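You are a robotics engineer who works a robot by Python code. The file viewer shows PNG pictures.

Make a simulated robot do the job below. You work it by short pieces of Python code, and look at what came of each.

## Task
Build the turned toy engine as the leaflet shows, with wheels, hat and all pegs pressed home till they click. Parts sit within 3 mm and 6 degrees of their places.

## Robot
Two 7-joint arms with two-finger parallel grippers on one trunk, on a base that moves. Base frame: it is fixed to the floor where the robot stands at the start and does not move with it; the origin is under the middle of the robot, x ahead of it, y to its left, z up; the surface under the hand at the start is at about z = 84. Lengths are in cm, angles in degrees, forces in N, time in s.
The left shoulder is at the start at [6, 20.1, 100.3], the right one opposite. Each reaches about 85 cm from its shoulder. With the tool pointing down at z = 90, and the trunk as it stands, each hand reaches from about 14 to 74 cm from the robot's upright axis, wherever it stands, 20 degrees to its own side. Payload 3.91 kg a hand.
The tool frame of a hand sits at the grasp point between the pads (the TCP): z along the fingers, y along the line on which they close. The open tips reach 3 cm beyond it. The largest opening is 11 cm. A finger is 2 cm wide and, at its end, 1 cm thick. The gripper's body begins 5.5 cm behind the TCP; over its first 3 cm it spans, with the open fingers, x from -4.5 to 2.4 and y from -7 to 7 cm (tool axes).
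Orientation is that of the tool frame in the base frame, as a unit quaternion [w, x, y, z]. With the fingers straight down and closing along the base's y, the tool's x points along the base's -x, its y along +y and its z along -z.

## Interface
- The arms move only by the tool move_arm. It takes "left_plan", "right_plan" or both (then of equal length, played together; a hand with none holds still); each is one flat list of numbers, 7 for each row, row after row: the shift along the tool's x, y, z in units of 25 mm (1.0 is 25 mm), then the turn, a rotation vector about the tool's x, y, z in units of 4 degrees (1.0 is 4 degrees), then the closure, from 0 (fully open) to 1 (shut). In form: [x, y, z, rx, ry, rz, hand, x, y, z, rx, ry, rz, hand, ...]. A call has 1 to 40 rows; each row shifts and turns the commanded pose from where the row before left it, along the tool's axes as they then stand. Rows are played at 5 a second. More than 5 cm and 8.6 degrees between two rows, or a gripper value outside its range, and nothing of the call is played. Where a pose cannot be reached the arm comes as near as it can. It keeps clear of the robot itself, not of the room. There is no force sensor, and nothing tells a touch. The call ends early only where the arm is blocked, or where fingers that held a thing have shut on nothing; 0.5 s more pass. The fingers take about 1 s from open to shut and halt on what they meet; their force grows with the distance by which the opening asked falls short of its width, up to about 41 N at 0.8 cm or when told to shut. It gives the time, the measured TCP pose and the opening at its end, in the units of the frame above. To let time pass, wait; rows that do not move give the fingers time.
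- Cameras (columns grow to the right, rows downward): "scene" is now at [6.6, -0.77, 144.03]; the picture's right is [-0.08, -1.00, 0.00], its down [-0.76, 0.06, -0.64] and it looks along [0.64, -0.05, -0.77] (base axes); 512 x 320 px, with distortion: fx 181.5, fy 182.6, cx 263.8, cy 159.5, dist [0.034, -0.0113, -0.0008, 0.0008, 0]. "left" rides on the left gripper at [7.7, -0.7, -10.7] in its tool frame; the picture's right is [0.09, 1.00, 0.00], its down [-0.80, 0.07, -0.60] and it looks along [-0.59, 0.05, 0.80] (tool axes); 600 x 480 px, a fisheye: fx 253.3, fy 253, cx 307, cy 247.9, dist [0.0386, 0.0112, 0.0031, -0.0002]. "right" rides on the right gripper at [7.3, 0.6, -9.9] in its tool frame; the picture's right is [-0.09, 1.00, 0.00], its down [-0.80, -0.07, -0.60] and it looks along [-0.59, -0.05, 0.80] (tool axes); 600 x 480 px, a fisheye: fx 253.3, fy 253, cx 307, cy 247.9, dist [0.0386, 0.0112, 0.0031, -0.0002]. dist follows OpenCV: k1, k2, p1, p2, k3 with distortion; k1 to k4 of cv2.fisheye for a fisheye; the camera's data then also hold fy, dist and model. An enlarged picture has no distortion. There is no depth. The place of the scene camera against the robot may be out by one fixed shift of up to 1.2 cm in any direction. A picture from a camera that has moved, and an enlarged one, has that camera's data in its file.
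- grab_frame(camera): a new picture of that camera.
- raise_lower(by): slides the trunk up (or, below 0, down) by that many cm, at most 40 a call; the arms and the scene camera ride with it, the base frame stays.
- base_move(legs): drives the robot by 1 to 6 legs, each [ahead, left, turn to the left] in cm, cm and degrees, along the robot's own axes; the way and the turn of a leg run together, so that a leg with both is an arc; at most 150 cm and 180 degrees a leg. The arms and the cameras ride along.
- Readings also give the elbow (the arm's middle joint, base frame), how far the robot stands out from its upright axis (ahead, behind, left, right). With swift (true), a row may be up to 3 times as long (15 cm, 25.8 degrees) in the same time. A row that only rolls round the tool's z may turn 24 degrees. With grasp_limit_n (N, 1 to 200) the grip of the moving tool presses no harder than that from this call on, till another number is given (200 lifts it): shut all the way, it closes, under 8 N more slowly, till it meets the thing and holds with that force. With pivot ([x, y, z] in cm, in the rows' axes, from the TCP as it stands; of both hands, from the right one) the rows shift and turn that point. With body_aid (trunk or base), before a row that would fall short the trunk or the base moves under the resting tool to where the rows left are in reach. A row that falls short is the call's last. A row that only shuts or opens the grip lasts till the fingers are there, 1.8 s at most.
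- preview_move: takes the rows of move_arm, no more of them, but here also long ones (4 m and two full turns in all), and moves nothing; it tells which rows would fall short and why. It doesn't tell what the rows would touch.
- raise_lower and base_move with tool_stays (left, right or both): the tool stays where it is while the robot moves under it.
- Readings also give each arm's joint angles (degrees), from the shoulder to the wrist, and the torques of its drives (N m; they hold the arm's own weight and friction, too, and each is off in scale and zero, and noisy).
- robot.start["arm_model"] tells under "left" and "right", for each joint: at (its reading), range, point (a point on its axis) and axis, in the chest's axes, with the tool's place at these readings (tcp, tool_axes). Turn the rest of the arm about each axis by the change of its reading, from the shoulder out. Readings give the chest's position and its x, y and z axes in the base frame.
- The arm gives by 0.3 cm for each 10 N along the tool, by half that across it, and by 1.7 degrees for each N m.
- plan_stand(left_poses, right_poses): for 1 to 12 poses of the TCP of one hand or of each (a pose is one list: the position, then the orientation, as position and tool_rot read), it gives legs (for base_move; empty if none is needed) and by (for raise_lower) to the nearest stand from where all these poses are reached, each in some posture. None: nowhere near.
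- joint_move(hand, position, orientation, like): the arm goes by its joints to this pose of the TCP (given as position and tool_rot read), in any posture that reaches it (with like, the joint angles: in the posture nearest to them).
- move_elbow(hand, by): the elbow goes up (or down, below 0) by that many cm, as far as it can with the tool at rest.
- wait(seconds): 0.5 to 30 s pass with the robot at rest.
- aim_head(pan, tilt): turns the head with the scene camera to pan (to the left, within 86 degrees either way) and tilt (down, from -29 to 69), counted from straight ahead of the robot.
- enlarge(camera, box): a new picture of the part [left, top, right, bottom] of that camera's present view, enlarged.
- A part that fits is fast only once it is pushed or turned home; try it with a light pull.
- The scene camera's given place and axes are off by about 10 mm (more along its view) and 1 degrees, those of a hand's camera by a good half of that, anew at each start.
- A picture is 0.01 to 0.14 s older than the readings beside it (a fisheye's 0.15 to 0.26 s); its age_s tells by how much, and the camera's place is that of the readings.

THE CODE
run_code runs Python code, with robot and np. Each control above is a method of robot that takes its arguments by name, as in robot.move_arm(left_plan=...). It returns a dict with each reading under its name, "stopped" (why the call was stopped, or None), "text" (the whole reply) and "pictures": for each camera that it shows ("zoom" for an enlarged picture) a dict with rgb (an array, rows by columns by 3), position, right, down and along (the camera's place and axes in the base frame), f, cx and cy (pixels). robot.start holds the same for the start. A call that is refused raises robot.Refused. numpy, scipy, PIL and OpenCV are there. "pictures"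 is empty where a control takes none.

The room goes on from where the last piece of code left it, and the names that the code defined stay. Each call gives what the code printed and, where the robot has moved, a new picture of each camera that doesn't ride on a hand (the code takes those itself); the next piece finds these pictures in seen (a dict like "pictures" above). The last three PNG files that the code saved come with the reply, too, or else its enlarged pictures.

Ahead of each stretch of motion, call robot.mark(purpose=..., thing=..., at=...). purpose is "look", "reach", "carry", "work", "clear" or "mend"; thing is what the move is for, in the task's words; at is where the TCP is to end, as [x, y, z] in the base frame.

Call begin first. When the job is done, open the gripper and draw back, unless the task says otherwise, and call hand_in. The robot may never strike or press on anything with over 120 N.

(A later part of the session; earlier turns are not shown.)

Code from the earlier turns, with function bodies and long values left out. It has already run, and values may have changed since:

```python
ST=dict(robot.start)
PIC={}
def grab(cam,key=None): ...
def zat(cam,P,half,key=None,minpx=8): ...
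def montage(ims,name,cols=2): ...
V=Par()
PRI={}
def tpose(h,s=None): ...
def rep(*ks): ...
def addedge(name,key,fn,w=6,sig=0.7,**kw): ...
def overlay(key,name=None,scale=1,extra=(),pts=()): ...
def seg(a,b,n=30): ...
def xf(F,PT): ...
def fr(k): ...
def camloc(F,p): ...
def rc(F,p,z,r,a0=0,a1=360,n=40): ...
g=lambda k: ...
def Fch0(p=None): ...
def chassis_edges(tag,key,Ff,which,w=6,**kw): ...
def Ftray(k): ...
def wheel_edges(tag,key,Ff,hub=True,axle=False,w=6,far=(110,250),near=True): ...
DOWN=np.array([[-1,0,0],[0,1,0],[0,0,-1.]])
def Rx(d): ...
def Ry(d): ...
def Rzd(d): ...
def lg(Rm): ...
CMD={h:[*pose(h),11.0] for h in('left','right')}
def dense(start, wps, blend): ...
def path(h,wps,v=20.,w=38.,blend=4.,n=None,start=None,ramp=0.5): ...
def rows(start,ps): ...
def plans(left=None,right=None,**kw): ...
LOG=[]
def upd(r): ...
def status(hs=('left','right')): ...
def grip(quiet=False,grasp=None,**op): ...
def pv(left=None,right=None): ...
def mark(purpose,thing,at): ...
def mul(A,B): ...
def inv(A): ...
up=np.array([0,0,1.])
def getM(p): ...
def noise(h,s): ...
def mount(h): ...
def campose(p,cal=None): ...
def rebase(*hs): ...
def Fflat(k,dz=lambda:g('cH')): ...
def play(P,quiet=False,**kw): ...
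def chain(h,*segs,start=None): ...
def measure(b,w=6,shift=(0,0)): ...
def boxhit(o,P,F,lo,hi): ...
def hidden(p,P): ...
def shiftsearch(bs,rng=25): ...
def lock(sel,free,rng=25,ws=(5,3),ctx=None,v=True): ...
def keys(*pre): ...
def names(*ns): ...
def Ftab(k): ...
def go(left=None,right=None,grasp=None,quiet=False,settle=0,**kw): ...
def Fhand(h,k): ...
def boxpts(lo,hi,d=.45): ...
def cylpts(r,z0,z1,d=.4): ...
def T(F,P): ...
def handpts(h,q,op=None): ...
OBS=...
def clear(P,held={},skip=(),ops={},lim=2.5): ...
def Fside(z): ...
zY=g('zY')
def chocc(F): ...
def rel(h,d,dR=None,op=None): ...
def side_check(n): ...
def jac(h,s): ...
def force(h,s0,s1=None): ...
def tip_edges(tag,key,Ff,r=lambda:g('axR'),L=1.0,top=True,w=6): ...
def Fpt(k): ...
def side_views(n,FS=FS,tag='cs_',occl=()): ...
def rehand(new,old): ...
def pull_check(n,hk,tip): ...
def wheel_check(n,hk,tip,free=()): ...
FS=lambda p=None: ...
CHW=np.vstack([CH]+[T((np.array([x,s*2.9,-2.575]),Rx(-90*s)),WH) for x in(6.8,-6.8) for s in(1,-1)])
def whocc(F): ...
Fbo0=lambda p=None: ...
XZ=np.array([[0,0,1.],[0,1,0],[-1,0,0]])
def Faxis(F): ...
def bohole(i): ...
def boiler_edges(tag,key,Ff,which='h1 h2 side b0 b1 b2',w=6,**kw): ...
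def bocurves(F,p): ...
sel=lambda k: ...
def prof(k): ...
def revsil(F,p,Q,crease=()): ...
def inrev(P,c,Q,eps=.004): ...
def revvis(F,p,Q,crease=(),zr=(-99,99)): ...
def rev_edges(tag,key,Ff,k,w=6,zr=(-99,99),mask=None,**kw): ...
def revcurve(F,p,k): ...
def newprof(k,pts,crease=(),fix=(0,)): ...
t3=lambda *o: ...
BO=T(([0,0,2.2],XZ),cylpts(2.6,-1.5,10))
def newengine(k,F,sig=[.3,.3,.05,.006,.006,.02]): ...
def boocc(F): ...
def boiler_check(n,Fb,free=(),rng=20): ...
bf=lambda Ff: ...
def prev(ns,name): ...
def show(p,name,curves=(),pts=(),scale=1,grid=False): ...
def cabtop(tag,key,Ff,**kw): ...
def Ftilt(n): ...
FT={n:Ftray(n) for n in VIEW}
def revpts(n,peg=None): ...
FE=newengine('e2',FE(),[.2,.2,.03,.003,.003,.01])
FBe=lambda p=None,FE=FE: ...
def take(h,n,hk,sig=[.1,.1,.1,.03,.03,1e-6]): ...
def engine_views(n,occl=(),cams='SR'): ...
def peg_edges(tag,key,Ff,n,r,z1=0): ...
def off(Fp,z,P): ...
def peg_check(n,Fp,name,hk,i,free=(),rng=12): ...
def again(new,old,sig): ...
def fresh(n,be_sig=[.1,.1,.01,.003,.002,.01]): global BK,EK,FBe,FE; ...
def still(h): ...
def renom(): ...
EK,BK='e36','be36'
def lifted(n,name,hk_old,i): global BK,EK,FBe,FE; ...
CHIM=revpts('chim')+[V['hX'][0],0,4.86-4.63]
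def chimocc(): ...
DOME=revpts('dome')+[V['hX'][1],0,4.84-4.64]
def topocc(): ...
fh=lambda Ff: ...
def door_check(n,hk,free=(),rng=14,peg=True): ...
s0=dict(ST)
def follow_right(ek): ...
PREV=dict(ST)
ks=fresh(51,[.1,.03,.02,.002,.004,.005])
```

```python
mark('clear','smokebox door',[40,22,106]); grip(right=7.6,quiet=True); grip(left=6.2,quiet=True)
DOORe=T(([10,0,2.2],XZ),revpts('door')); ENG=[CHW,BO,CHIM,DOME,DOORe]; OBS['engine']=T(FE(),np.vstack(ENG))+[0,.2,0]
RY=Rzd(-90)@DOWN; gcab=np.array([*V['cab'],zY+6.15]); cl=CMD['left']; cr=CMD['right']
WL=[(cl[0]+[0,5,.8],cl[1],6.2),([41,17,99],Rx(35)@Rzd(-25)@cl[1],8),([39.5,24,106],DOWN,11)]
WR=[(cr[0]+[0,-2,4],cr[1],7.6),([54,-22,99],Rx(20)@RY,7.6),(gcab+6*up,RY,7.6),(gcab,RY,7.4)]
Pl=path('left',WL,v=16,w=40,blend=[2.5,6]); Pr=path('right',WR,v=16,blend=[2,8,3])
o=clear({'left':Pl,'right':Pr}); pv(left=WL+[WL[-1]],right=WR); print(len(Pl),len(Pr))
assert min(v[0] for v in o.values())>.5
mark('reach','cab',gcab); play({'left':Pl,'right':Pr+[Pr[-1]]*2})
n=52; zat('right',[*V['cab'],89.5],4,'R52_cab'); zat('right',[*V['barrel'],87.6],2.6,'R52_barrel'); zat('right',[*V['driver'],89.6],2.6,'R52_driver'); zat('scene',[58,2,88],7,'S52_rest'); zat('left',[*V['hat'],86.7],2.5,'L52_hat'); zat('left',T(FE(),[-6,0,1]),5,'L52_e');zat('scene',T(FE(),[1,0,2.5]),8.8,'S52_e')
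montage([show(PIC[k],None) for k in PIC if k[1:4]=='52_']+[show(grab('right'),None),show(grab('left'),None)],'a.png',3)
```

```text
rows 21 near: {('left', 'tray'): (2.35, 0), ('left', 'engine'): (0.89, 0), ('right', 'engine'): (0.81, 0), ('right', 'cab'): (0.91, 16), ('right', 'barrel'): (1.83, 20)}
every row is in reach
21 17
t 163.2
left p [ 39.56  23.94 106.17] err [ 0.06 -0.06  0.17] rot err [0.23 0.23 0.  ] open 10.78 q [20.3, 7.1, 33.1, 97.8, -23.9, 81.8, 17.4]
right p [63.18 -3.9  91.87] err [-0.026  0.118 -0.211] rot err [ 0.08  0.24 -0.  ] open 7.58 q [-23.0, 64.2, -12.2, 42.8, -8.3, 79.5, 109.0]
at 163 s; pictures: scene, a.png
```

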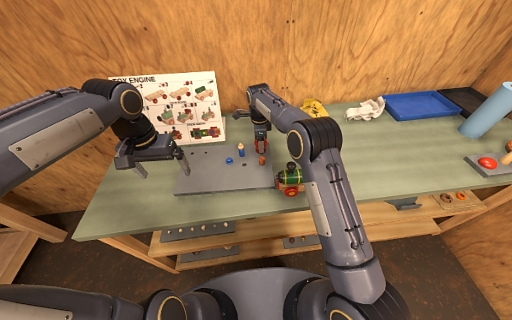

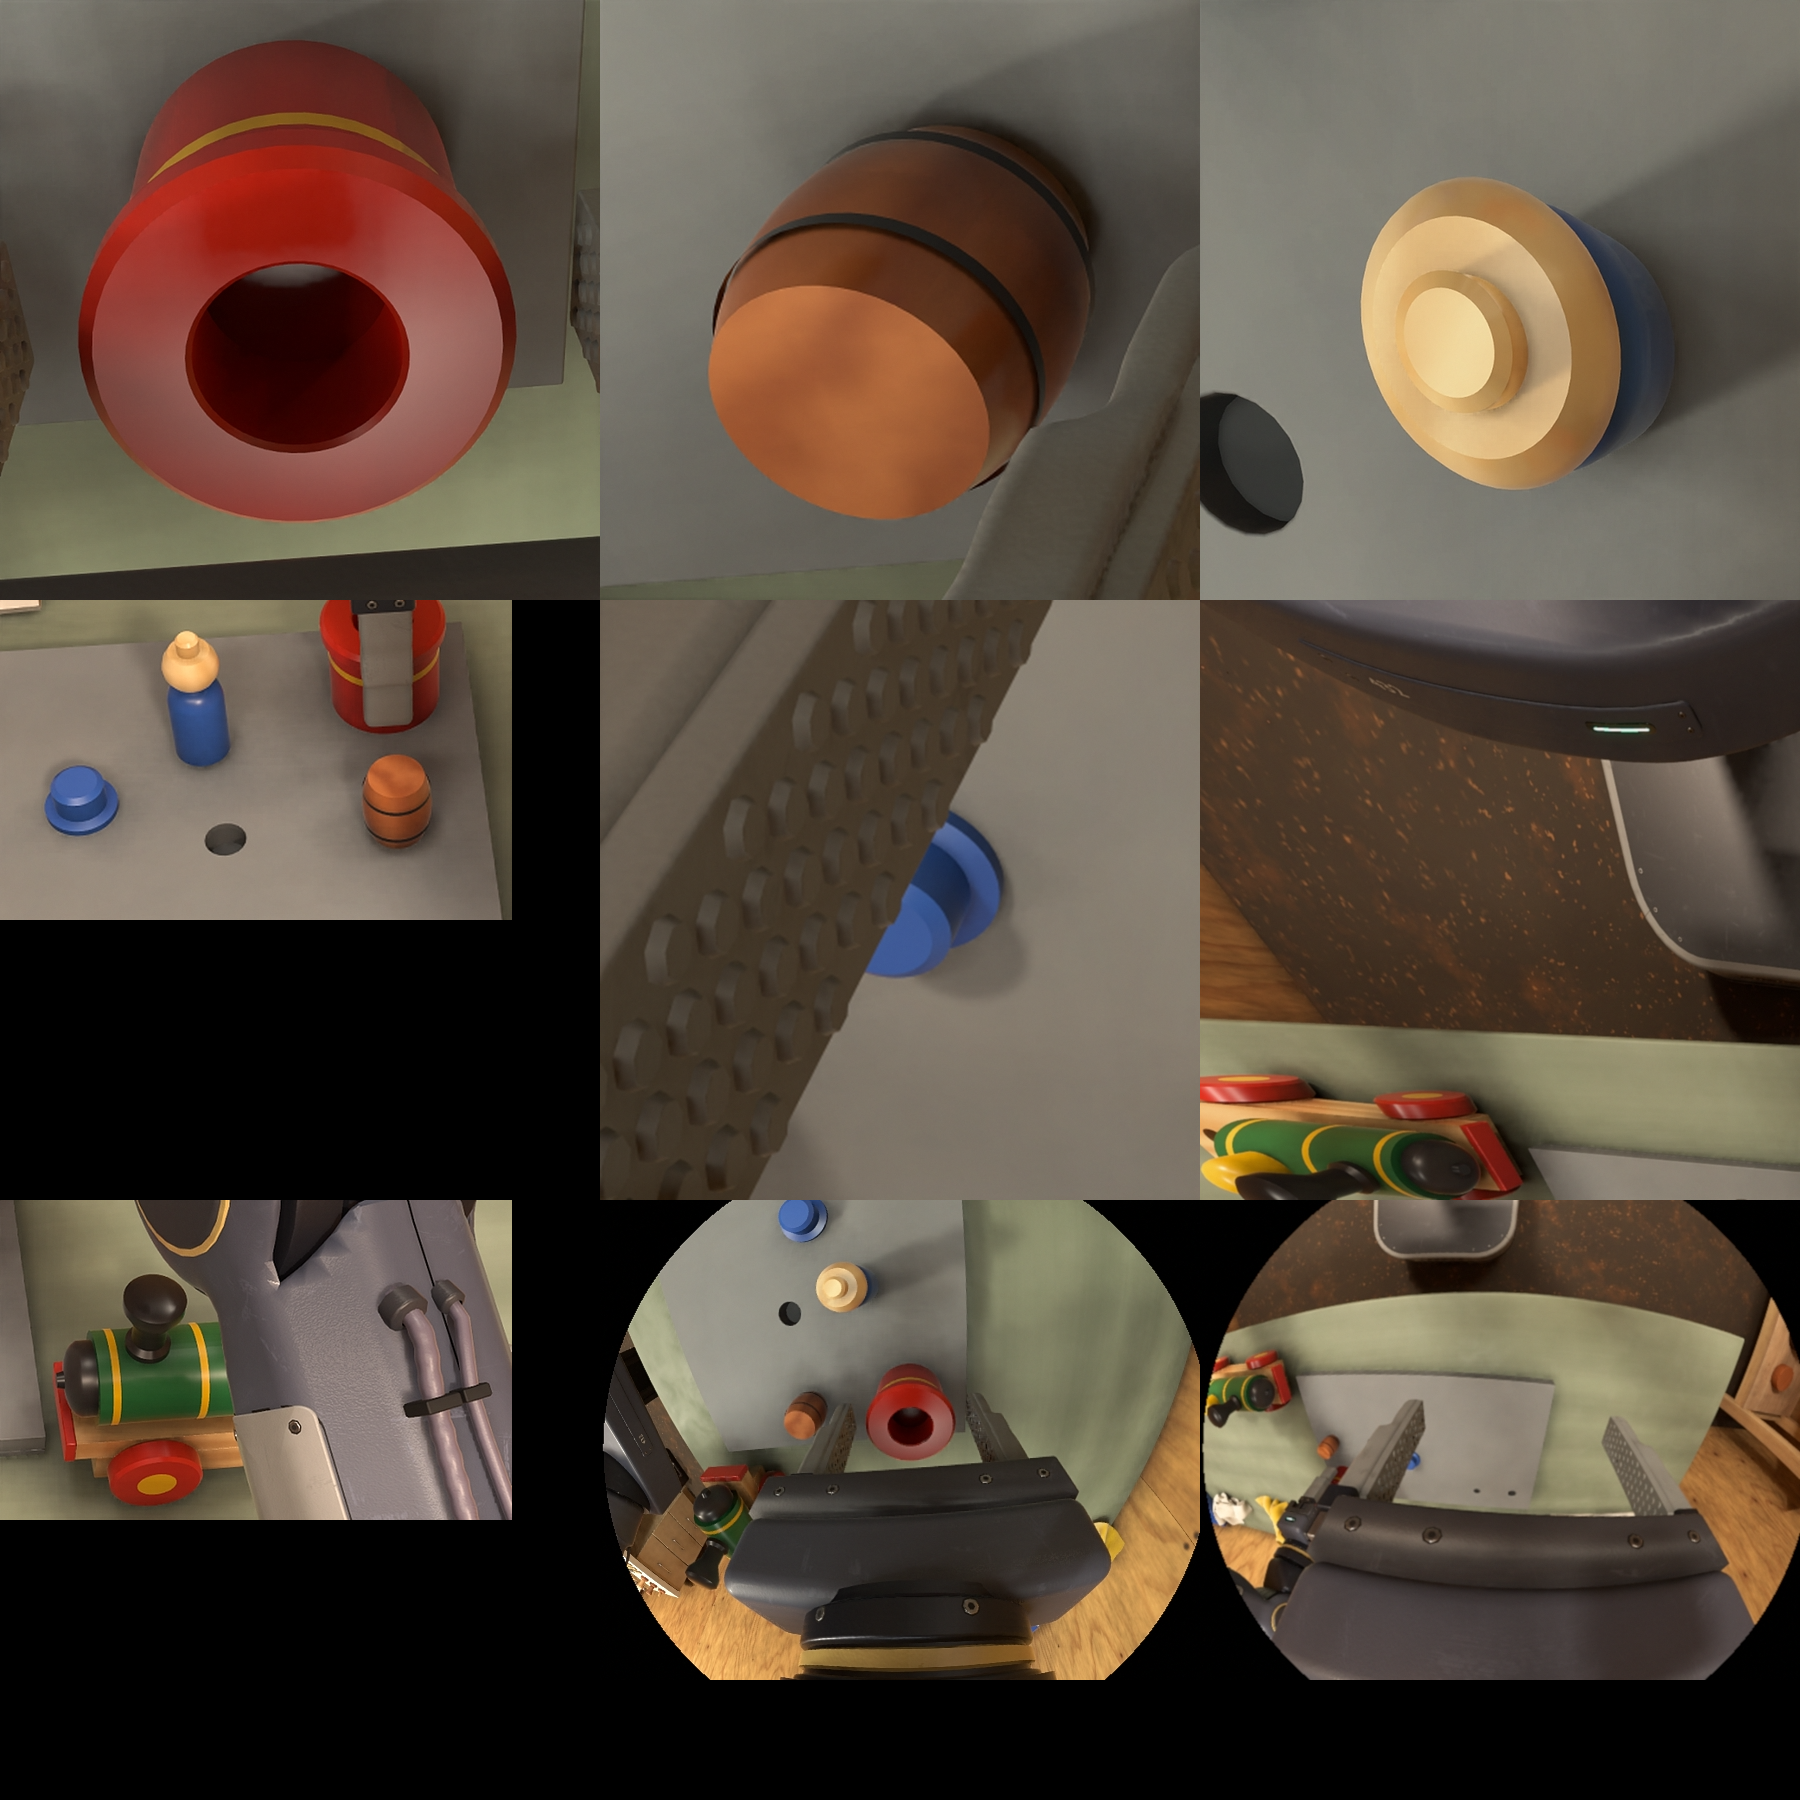

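```python
for m in('cab','barrel','driver'): rev_edges(m+'_','R52_'+m,FT[m],m)
cabtop('cab_','R52_cab',FT['cab'])
for m in('hat','barrel','driver'): rev_edges(m+'_','S52_rest',FT[m],m)
EK='e47'; ks=fresh(52,[.01,.01,.01,.002,.002,.003]); V[ks[0]][1]+=.5; PRI[ks[0]][0][1]+=.5; PRI[ks[0]][1][5]=.004
PIC['S52_e']['occl']=topocc(); boiler_edges('bo_','S52_e',FBe,'b0 b1 F'); rev_edges('bo_c','S52_e',lambda p,FE=FE:mul(FE(),([V['hX'][0],0,.23],np.eye(3))),'chim',zr=(4.5,99))
renom(); lock(keys('R52','S52'),names(*ks),rng=18); rep(*ks); print(tpose('right')[0]-[*V['cab'],zY])
p=PIC['L8_cab']; montage([show(p,None,curves=[rc(FT['cab'](),p,5-d,1.3,100,260,30)[0] for d in(1.5,2,2.5)]),overlay('S52_e')],'b.png')
Fcab=take('right','cab','hK'); grip(right=0,quiet=True); print(ST['right_opening']); assert 5.2<ST['right_opening']<5.8
H3=T(FE(),[V['hX'][2],0,0]); hov=H3+[0,0,1.2+.7]-RY@V['hK'][:3]; c=CMD['right']
W=[(c[0]+4*up,RY,0),(c[0]+[-2,-8,6.5],RY,0),(hov+[6,-1.2,2],RY,0),(hov+[0,-.2,1.5],RY,0),(hov,RY,0)]
P=plans(right=W,v=15,blend=[2,4,3,2]); o=clear(P,{'right':(fr('hK'),revpts('cab',(1.1,1.3)))}); assert min(v[0] for k,v in o.items() if k[1] not in('tray','table'))>.4
mark('carry','cab',hov); play({'right':P['right']+[P['right'][-1]]*2})
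n=53; C=Fcab({'st':ST}); zat('right',T(C,[0,0,3.5]),4,'R53_c'); zat('right',T(FE(),[2.5,0,4]),5.5,'R53_bo'); zat('scene',T(C,[0,0,1]),4.6,'S53_c'); zat('scene',T(FE(),[1,0,2.5]),8.8,'S53_e')
montage([show(PIC[k],None,curves=[revcurve(C,PIC[k],'cab')]+bocurves(FBe(),PIC[k])) for k in PIC if k[1:4]=='53_'],'a.png',2)
```

```text
[(('cab', 'R52_cab'), (-2, -2)), (('barrel', 'R52_barrel'), (-4, -3)), (('driver', 'R52_driver'), (-1, -4)), (('hat', 'S52_rest'), (0, 0)), (('barrel', 'S52_rest'), (0, 0)), (('driver', 'S52_rest'), (0, -1)), (('bo', 'S52_e'), (1, -2))]
rms 0.92 n 24 it 2
[(3.16, ('cab_hole', 'R52_cab')), (0.69, ('driver_rev', 'R52_driver')), (0.57, ('cab_rev', 'R52_cab')), (0.44, ('bo_F', 'S52_e'))]
e52 [ 43.853 -20.469  89.17   -0.004  -0.003   0.002] +- [0.052 0.027 0.029 0.003 0.003 0.003]
be52 [ 0.033  0.036  0.015 -0.    -0.002 -0.005] +- [0.01  0.01  0.01  0.002 0.002 0.002]
[-0.007  0.093  5.967]
5.45
rows 15 near: {('right_held', 'table'): (1.36, 0), ('right_held', 'tray'): (0.1, 0), ('right_held', 'engine'): (0.62, 14), ('right', 'engine'): (2.31, 14)}
t 167.8
right p [ 44.07 -24.89  97.07] err [0.205 0.076 0.013] rot err [-0.08  0.24  0.08] open 5.45 q [-15.0, 18.1, -15.8, 99.7, -17.0, 64.1, 97.6]
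at 168 s; pictures: scene, b.png, a.png
```

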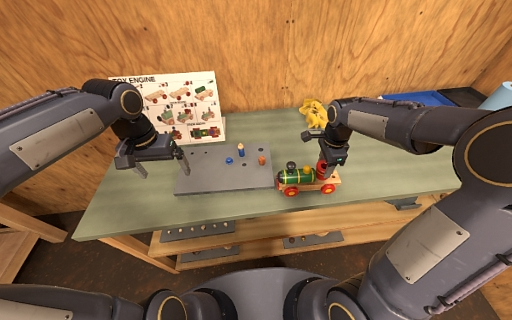

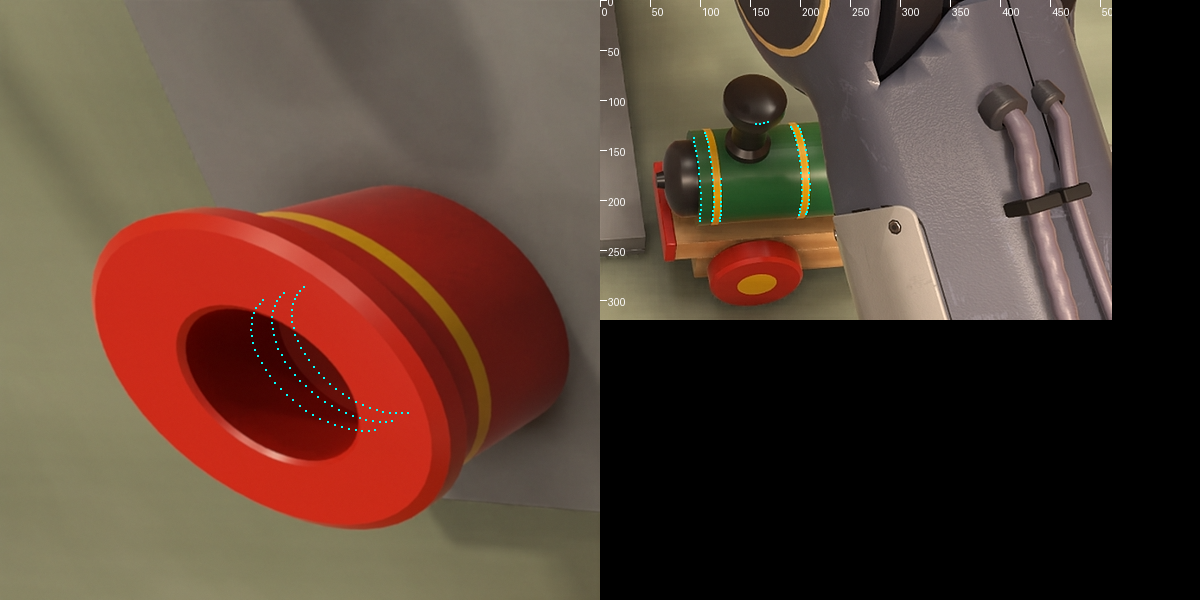

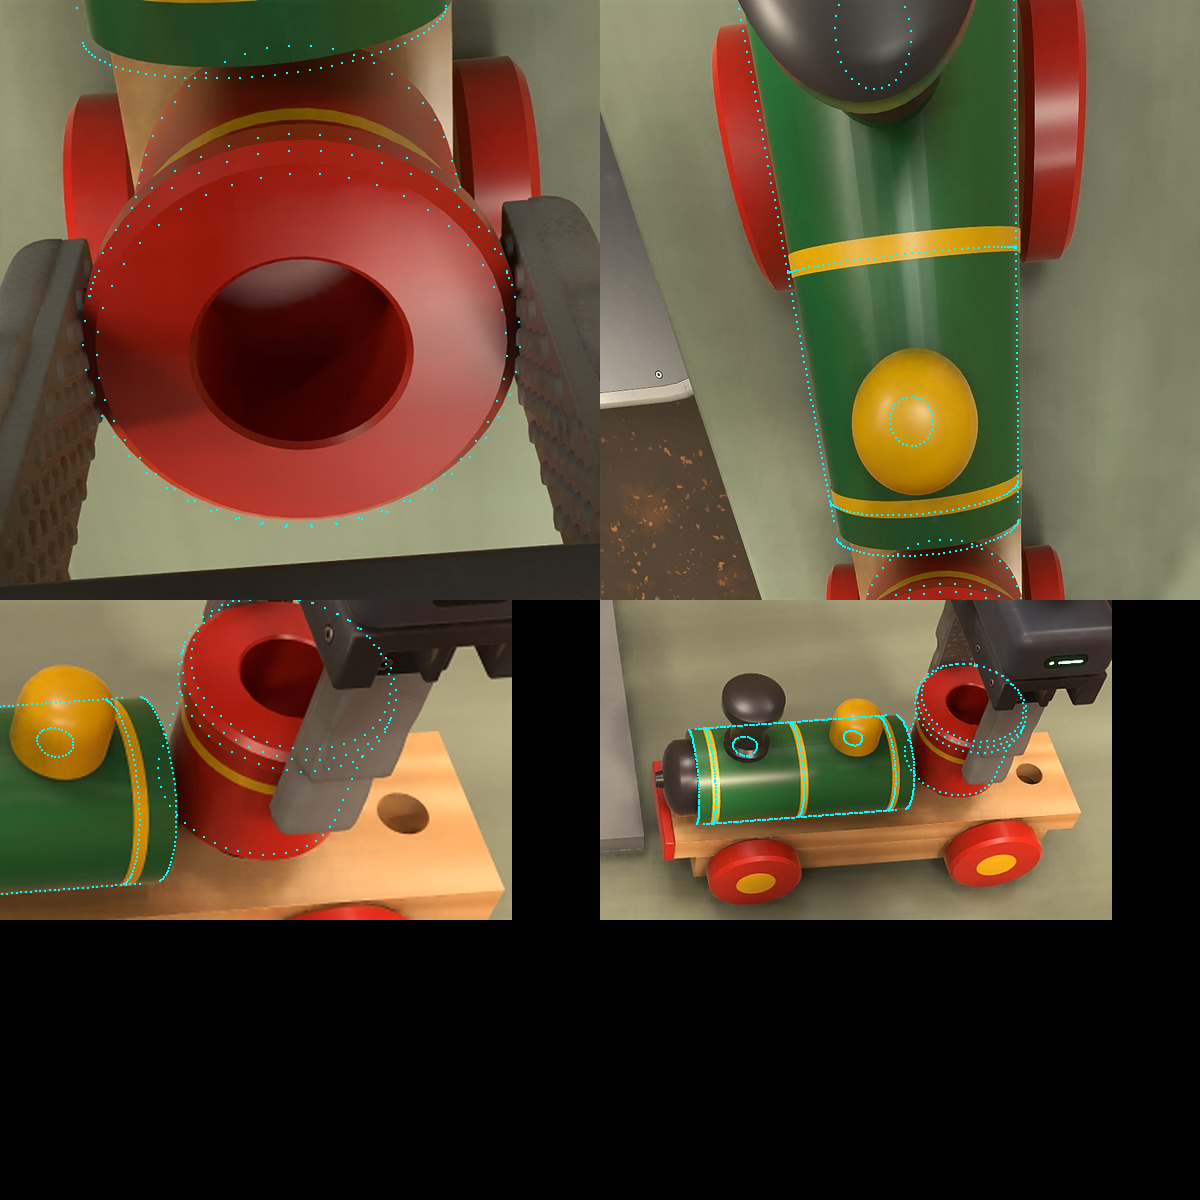

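```python
def cabtop(tag,key,Ff,**kw): addedge(tag+'hole',key,lambda p:rc(Ff(p),p,V['zcab'][-1],V['cabH'][0],-60,60,16),**kw); addedge(tag+'hole2',key,lambda p:rc(Ff(p),p,V['zcab'][-1],V['cabH'][0],100,260,24),**kw)
def cylocc(F,r,z0,z1): return [(mul(F,([0,0,0],Rzd(a))),[-r,-.42*r,z0],[r,.42*r,z1]) for a in(0,45,90,135)]
def partocc(C,name):
    if name=='cab': return cylocc(C,2.6,0,4.2)+cylocc(C,2.88,4.15,5.05)
    if name=='barrel': return cylocc(C,1.6,0,3.45)
    if name=='driver': return cylocc(C,1.35,0,6.3)+cylocc(C,.6,6,7.1)
    if name=='hat': return cylocc(C,1.7,-.05,.4)+cylocc(C,1.25,0,1.8)
ON={}
def onframe(m): return lambda p=None,FE=FE:mul(FE(),fr(ON[m]))
def rear_check(n,name,hk,target,free=(),rng=16,zc=2.5,half=4):
    Fp=Fhand('right',hk); C=Fp({'st':ST}); F=FE()
    others={m:partocc(onframe(m)(),m) for m in ON}; me=partocc(C,name); allo=sum(others.values(),[])
    bo=boocc(FBe())+[(FBe(),[-1.55,-2.3,0],[10,2.3,4.4])]
    zat('right',T(C,[0,0,zc]),half,f'R{n}_c'); zat('right',T(F,[1.5,0,4]),5.5,f'R{n}_bo'); zat('right',T(F,[-6,0,0]),6.5,f'R{n}_d'); zat('scene',T(C,[0,0,zc-1.5]),4.2,f'S{n}_c'); zat('scene',T(F,[-.5,0,2.5]),8.8,f'S{n}_e')
    for k in(f'R{n}_c',f'S{n}_c'): PIC[k]['occl']=bo+(allo if name in('barrel',) else []); rev_edges(hk+'_',k,Fp,name,zr=((target()-C[0])[2]+ZMIN.get(name,-9),99))
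    if name=='cab': cabtop(hk+'_',f'R{n}_c',Fp)
    PIC[f'R{n}_bo']['occl']=topocc(); boiler_edges('bo_',f'R{n}_bo',FBe,'side b1 b2 B')
    PIC[f'R{n}_d']['occl']=bo+me+allo; chassis_edges('e_',f'R{n}_d',FE,'tL tR tB')
    PIC[f'S{n}_e']['occl']=topocc()+me+allo; chassis_edges('e_',f'S{n}_e',FE,'h4 tB vBL dBL'); boiler_edges('e_bo',f'S{n}_e',FBe,'b0 b1 b2 F'); addedge('e_bf',f'S{n}_e',lambda p,FE=FE:xf(FE(),seg([g('bfX'),1.6,0],[g('bfX'),2.8,0],8)))
    for m in ON:
        if m=='barrel': continue
        for c in'RS':
            k=f'{c}{n}_{m}'; zat({'R':'right','S':'scene'}[c],T(onframe(m)(),[0,0,4]),4 if m=='cab' else 3,k); PIC[k]['occl']=bo+me+sum([v for q,v in others.items() if q!=m and (q,m)!=('cab','driver')],[])
            rev_edges(m+'_',k,onframe(m),m,zr=(2.5,99) if m=='driver' else (-1,99))
            if m=='cab' and c=='R': cabtop('cab_',k,onframe(m))
    renom(); lock(keys(f'R{n}',f'S{n}'),names(hk,*free),rng=rng); rep(hk,*free)
    C=Fp({'st':ST}); e=C[0]-target(); print('part - seat',e,'axis',C[1][:,2],'tool-cmd',tpose('right')[0]-CMD['right'][0])
    montage([overlay(k) for k in PIC if k[1:].startswith(f'{n}_')],'a.png',3); return e
ZMIN={'driver':2.5}
seat3=lambda:T(FE(),[V['hX'][2],0,0]); seat4=lambda:T(FE(),[V['hX'][3],0,0])
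BS=[.04,.03,.01,.002,.002,.004]
e=rear_check(53,'cab','hK',seat3,fresh(53,BS),zc=3.5)
```

```text
[(('hK', 'R53_c'), (0, -8)), (('hK', 'S53_c'), (2, 5)), (('bo', 'R53_bo'), (4, -7)), (('e', 'R53_d'), (2, -15)), (('e', 'S53_e'), (1, 0))]
rms 0.81 n 30 it 2
[(2.95, ('hK_hole', 'R53_c')), (1.23, ('hK_hole2', 'R53_c')), (1.22, ('bo_side', 'R53_bo')), (0.77, ('e_bf', 'S53_e'))]
hK [-0.004 -0.004  5.952  0.002 -0.005  0.   ] +- [0.009 0.006 0.008 0.001 0.002 0.   ]
e53 [ 43.84  -20.476  89.139  -0.003  -0.002   0.011] +- [0.04  0.04  0.024 0.002 0.003 0.002]
be53 [ 0.085 -0.005  0.004  0.    -0.003 -0.012] +- [0.014 0.015 0.009 0.002 0.002 0.002]
part - seat [0.083 0.102 1.97 ] axis [0.005 0.007 1.   ] tool-cmd [ 0.138 -0.008  0.02 ]
at 168 s; pictures: a.png
```

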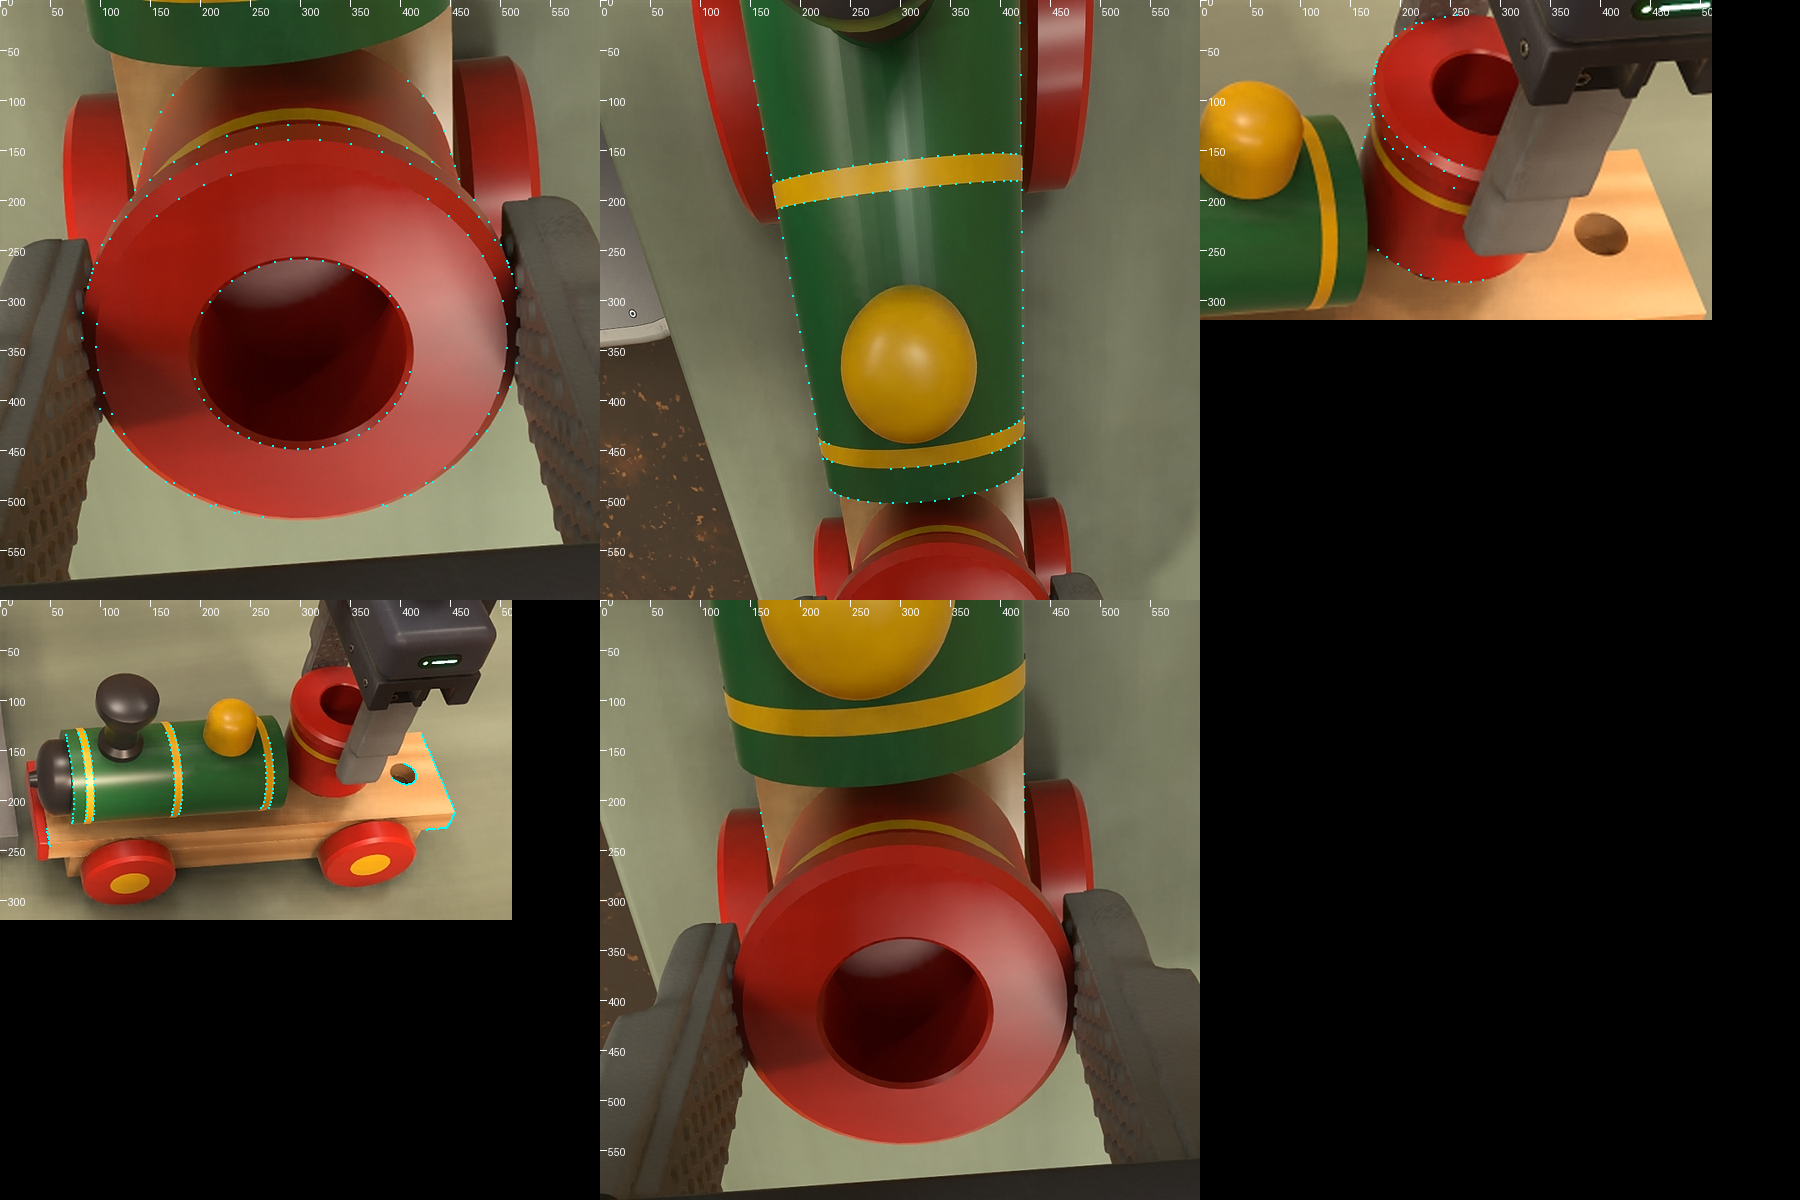

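```python
s0=dict(ST); mark('work','cab',CMD['right'][0]-2*up)
go(right=[rel('right',[-.08,-.09,-.3]),rel('right',[-.08,-.09,-1.2])],v=1.6,ramp=.2,blend=.2,settle=2); print('force',force('right',s0))
again('hK54','hK',[.05,.05,.1,.02,.02,1e-6]); e=rear_check(54,'cab','hK54',seat3,fresh(54,BS),zc=3.5)
```

```text
t 169.3
right p [ 43.92 -25.03  95.8 ] err [ 0.135  0.026 -0.057] rot err [-0.08  0.24  0.08] open 5.45 q [-14.4, 18.9, -16.1, 101.0, -17.0, 61.8, 97.4]
force [-1.1  0.6  1.4]
[(('hK54', 'R54_c'), (0, 0)), (('hK54', 'S54_c'), (5, 2)), (('bo', 'R54_bo'), (2, -4)), (('e', 'R54_d'), (1, -5)), (('e', 'S54_e'), (1, 1))]
rms 0.75 n 30 it 2
[(2.75, ('hK54_hole', 'R54_c')), (1.19, ('hK54_hole2', 'R54_c')), (1.06, ('bo_side', 'R54_bo')), (0.66, ('hK54_rev', 'R54_c'))]
hK54 [ 0.011 -0.     5.932  0.002 -0.003  0.   ] +- [0.01  0.006 0.009 0.001 0.002 0.   ]
e54 [ 43.825 -20.444  89.119  -0.001  -0.002   0.014] +- [0.039 0.039 0.024 0.002 0.003 0.002]
be54 [ 0.096 -0.02  -0.001  0.    -0.004 -0.015] +- [0.014 0.014 0.009 0.002 0.002 0.002]
part - seat [-0.047  0.007  0.792] axis [0.005 0.006 1.   ] tool-cmd [ 0.084  0.006 -0.007]
at 169 s; pictures: scene, a.png
```

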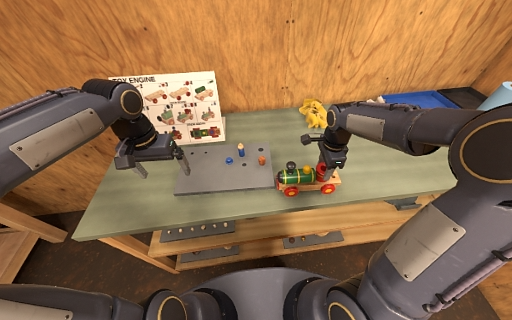

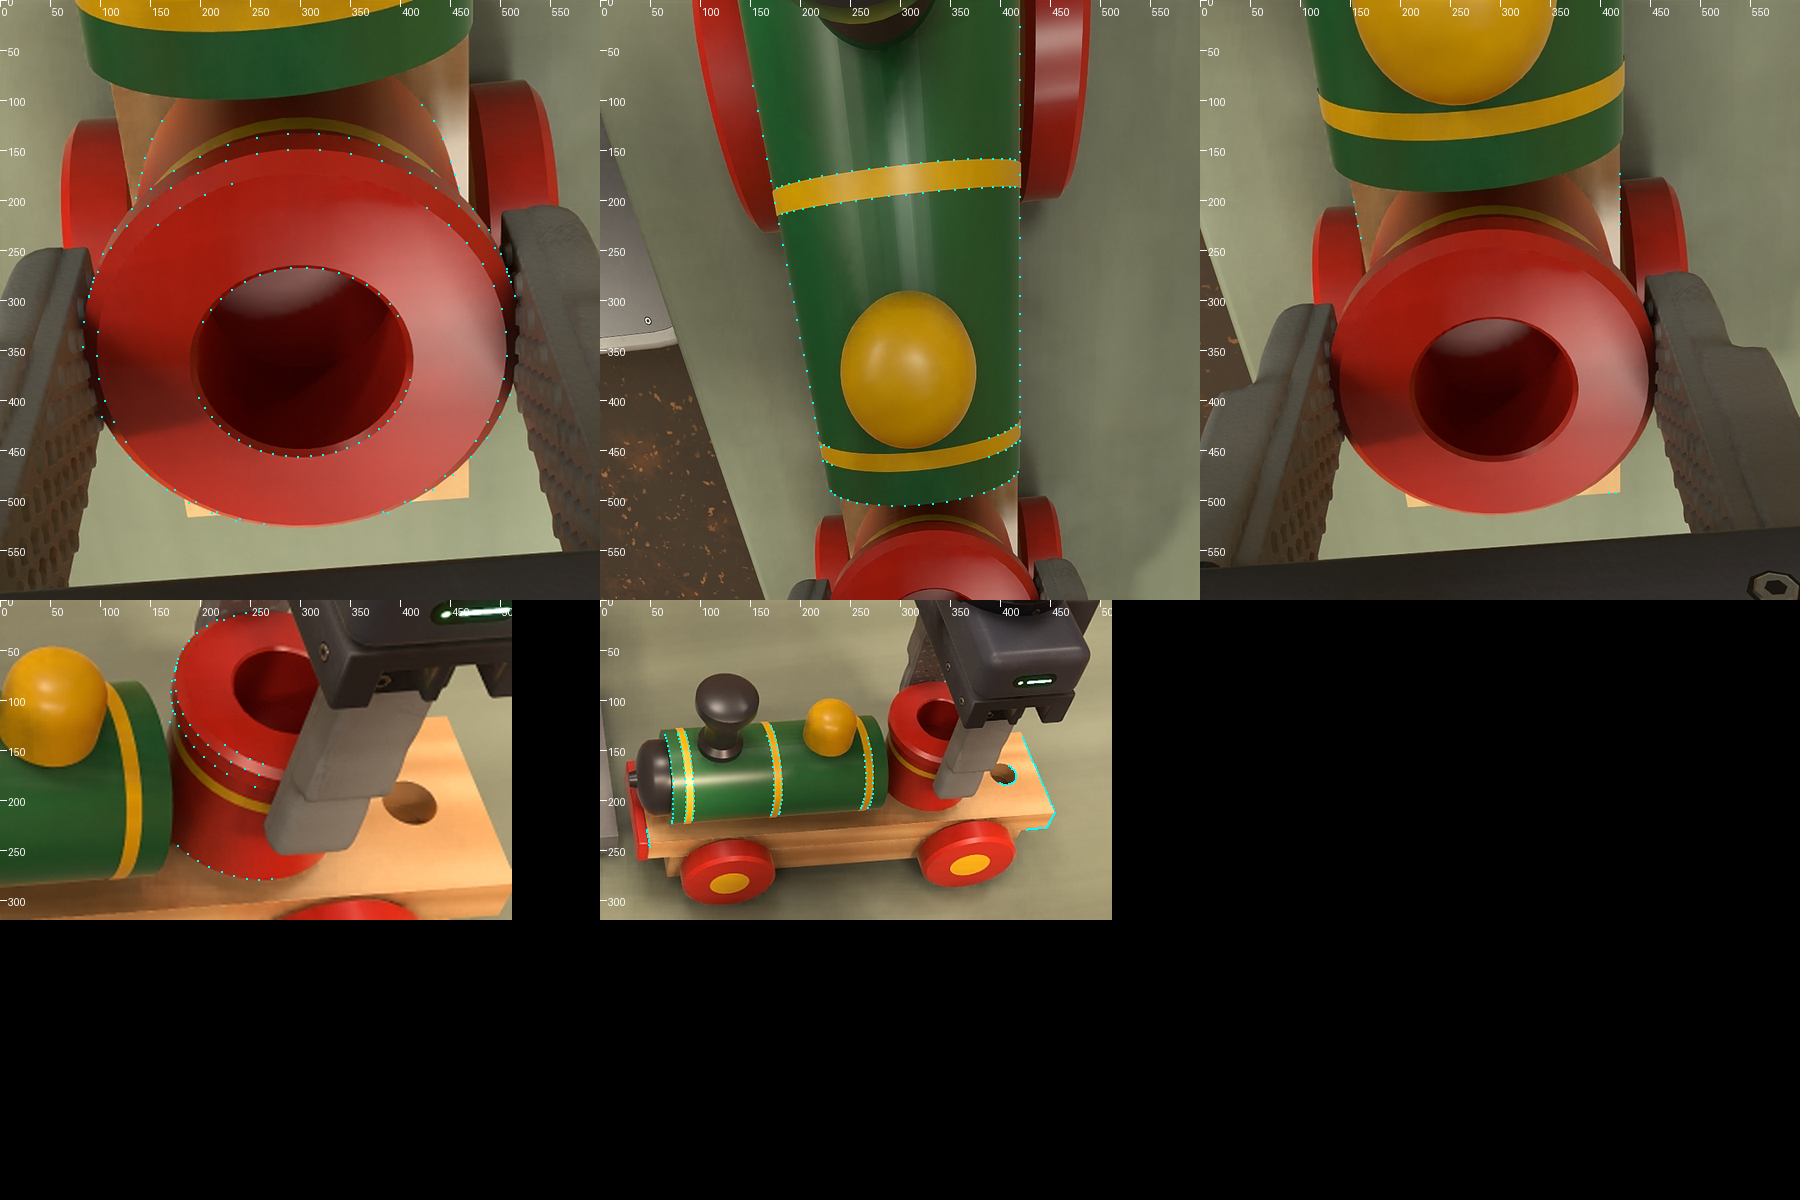

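```python
s0=dict(ST)
go(right=[rel('right',[0,0,-1.8])],v=1.6,ramp=.2,settle=1); print('force',force('right',s0))
def fresh2(n):
    ks=fresh(n,BS); V[ks[1]][:]=[.05,.02,0,0,0,-.003]; PRI[ks[1]]=(V[ks[1]].copy(),np.array([.03,.02,.01,.002,.002,.002])); return ks
again('hK55','hK54',[.05,.05,.2,.02,.02,1e-6]); e=rear_check(55,'cab','hK55',seat3,fresh2(55),zc=3.5)
```

```text
t 171.1
right p [ 44.   -25.04  95.03] err [0.215 0.016 0.973] rot err [-0.16 -0.16  0.16] open 5.48 q [-14.0, 19.7, -16.2, 101.7, -17.1, 59.8, 97.4]
force [-1.  -1.  21.8]
[(('hK55', 'R55_c'), (0, 1)), (('hK55', 'S55_c'), (4, 2)), (('bo', 'R55_bo'), (9, -2)), (('e', 'R55_d'), (5, -4)), (('e', 'S55_e'), (-1, 1))]
rms 0.79 n 30 it 2
[(2.58, ('hK55_hole', 'R55_c')), (1.2, ('hK55_hole2', 'R55_c')), (0.87, ('e_boF', 'S55_e')), (0.87, ('e_bf', 'S55_e'))]
hK55 [ 0.008 -0.023  5.919  0.007 -0.001  0.   ] +- [0.012 0.006 0.009 0.001 0.002 0.   ]
e55 [ 43.945 -20.43   89.087   0.001  -0.001   0.003] +- [0.039 0.04  0.024 0.002 0.003 0.002]
be55 [ 0.065  0.019 -0.005  0.     0.002 -0.005] +- [0.013 0.012 0.009 0.002 0.002 0.002]
part - seat [-0.012  0.007  0.094] axis [0.003 0.005 1.   ] tool-cmd [0.172 0.027 1.041]
at 171 s; pictures: scene, a.png
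```

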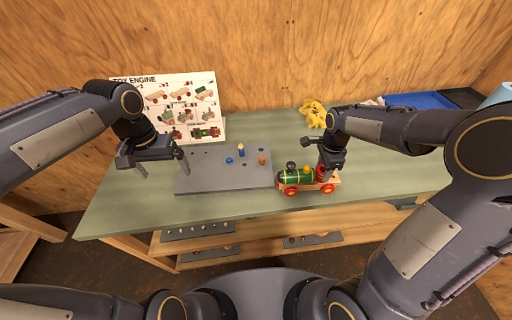

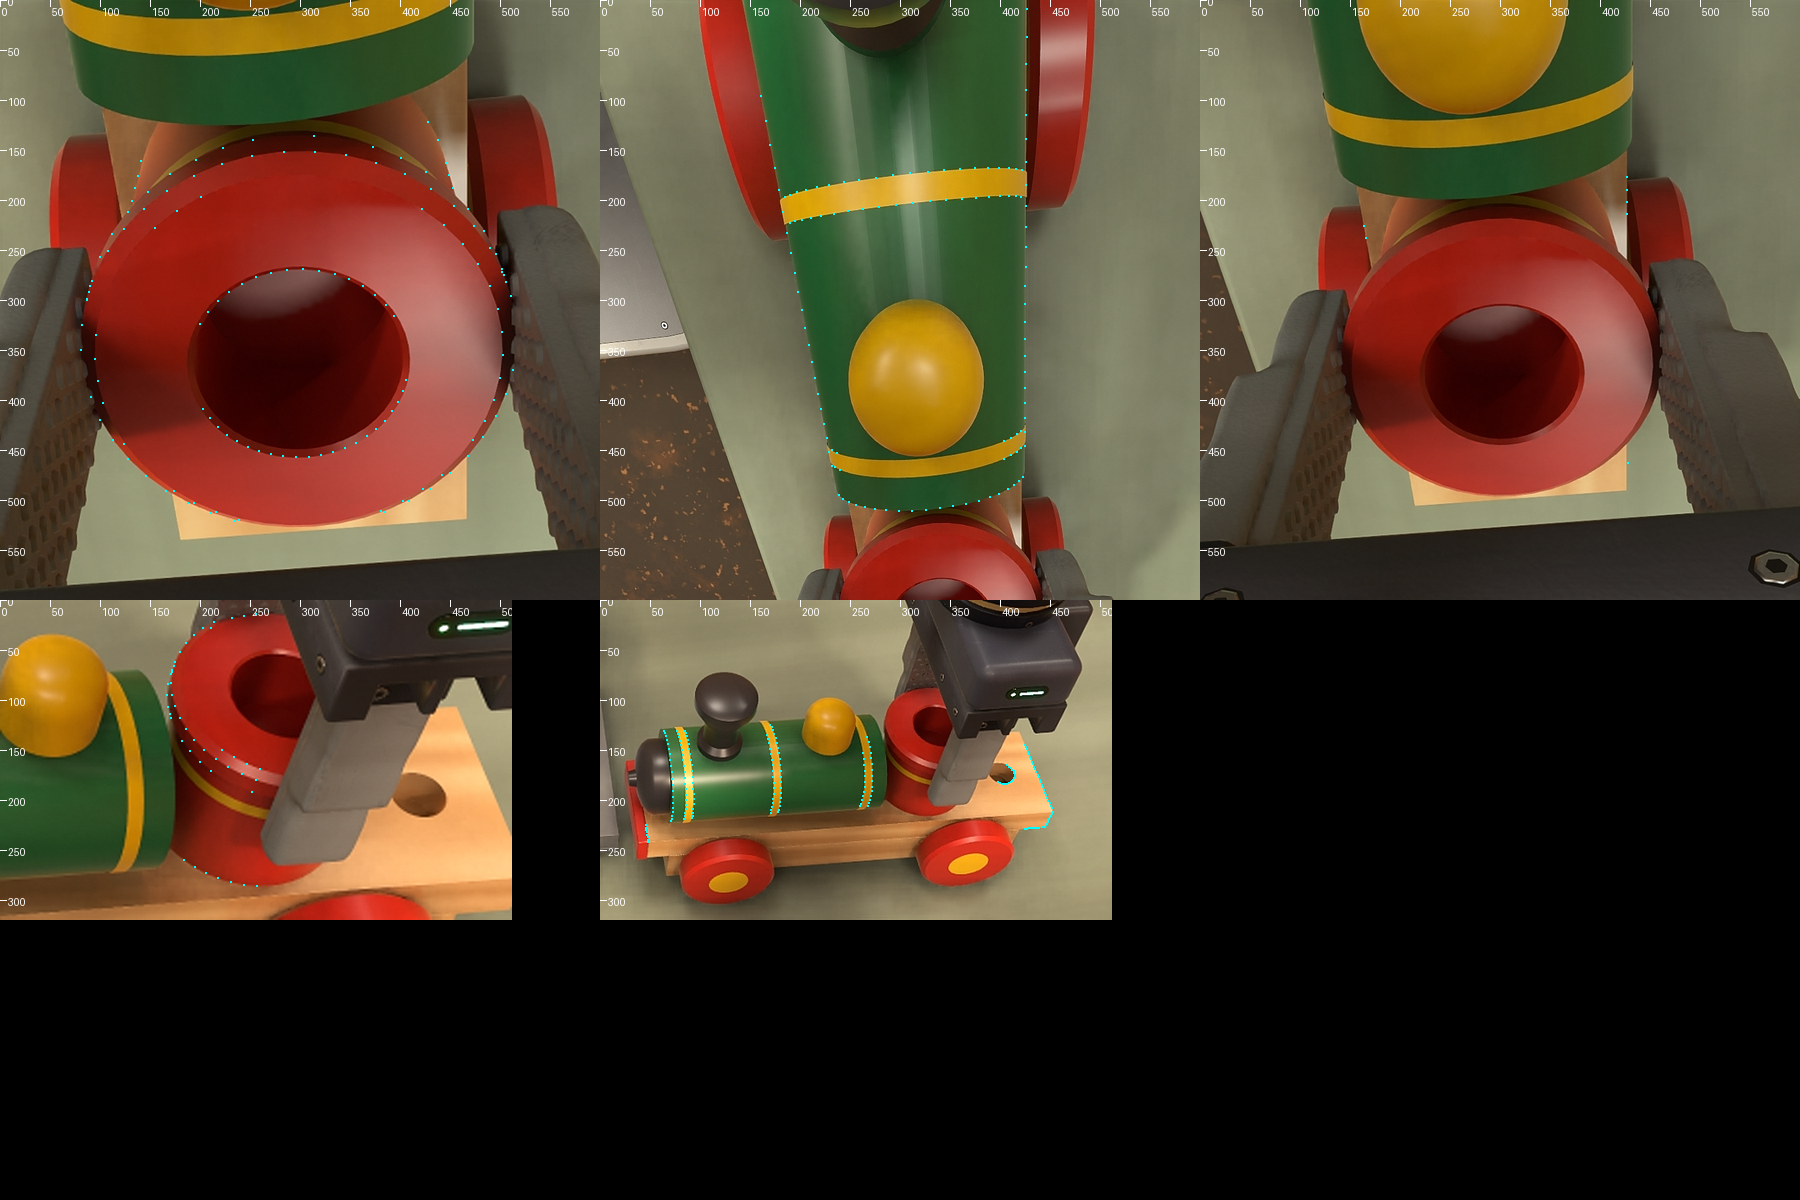

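```python
go(right=[rel('right',[0,0,1.6])],v=2.5,ramp=.2,settle=1); print('force',force('right',s0))
def lifted_r(n,name,hk_old,target,x,**kw):
    global EK,BK,FE,FBe
    keep=(EK,BK,FE,FBe); F0=FE(); ks=fresh2(n); dz=ST['right_position'][2]-LOG[-2]['right_position'][2]
    a=dz/(6.8-x); V[ks[0]][2]+=a*6.8; V[ks[0]][3]-=a; PRI[ks[0]]=(V[ks[0]].copy(),np.array([.3,.3,.4,.04,.02,.02]))
    hk=f'h{name}{n}'; again(hk,hk_old,[.05,.05,.05,.03,.03,1e-6]); rear_check(n,name,hk,target,ks,rng=22,**kw)
    print('hand rose',dz,'axles rose',[(T(FE(),[x,0,0])-T(F0,[x,0,0])).round(2) for x in(6.8,-6.8)])
    EK,BK,FE,FBe=keep
lifted_r(56,'cab','hK55',seat3,-4.6,zc=3.5)
montage([show(PIC[k],None) for k in('R55_c','R56_c','S55_c','S56_c')],'b.png')
```

```text
t 172.5
right p [ 43.9  -24.96  95.53] err [ 0.115  0.096 -0.127] rot err [-0.24  0.08 -0.08] open 5.44 q [-14.5, 18.8, -16.2, 101.6, -17.3, 61.1, 97.7]
force [ 0.1 -0.4 -4.3]
[(('hcab56', 'R56_c'), (0, -1)), (('hcab56', 'S56_c'), (8, -1)), (('bo', 'R56_bo'), (-1, 7)), (('e', 'R56_d'), (-4, 8)), (('e', 'S56_e'), (7, 2))]
rms 0.79 n 30 it 4
[(3.19, ('hcab56_hole', 'R56_c')), (1.81, ('hcab56_hole2', 'R56_c')), (0.99, ('e_bf', 'S56_e')), (0.95, ('e_boF', 'S56_e'))]
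hcab56 [-0.192 -0.022  5.781  0.007 -0.045  0.   ] +- [0.01  0.006 0.008 0.001 0.002 0.   ]
e56 [ 43.825 -20.679  89.44   -0.049   0.003  -0.002] +- [0.039 0.04  0.038 0.002 0.007 0.001]
be56 [ 0.068  0.029 -0.005 -0.     0.001 -0.003] +- [0.013 0.018 0.01  0.002 0.002 0.001]
part - seat [-0.001  0.026  0.091] axis [0.006 0.05  0.999] tool-cmd [ 0.055  0.012 -0.119]
hand rose 0.5 axles rose [array([-0.08, -0.26,  0.02]), array([-0.15, -0.24,  0.69])]
at 173 s; pictures: scene, a.png, b.png
```

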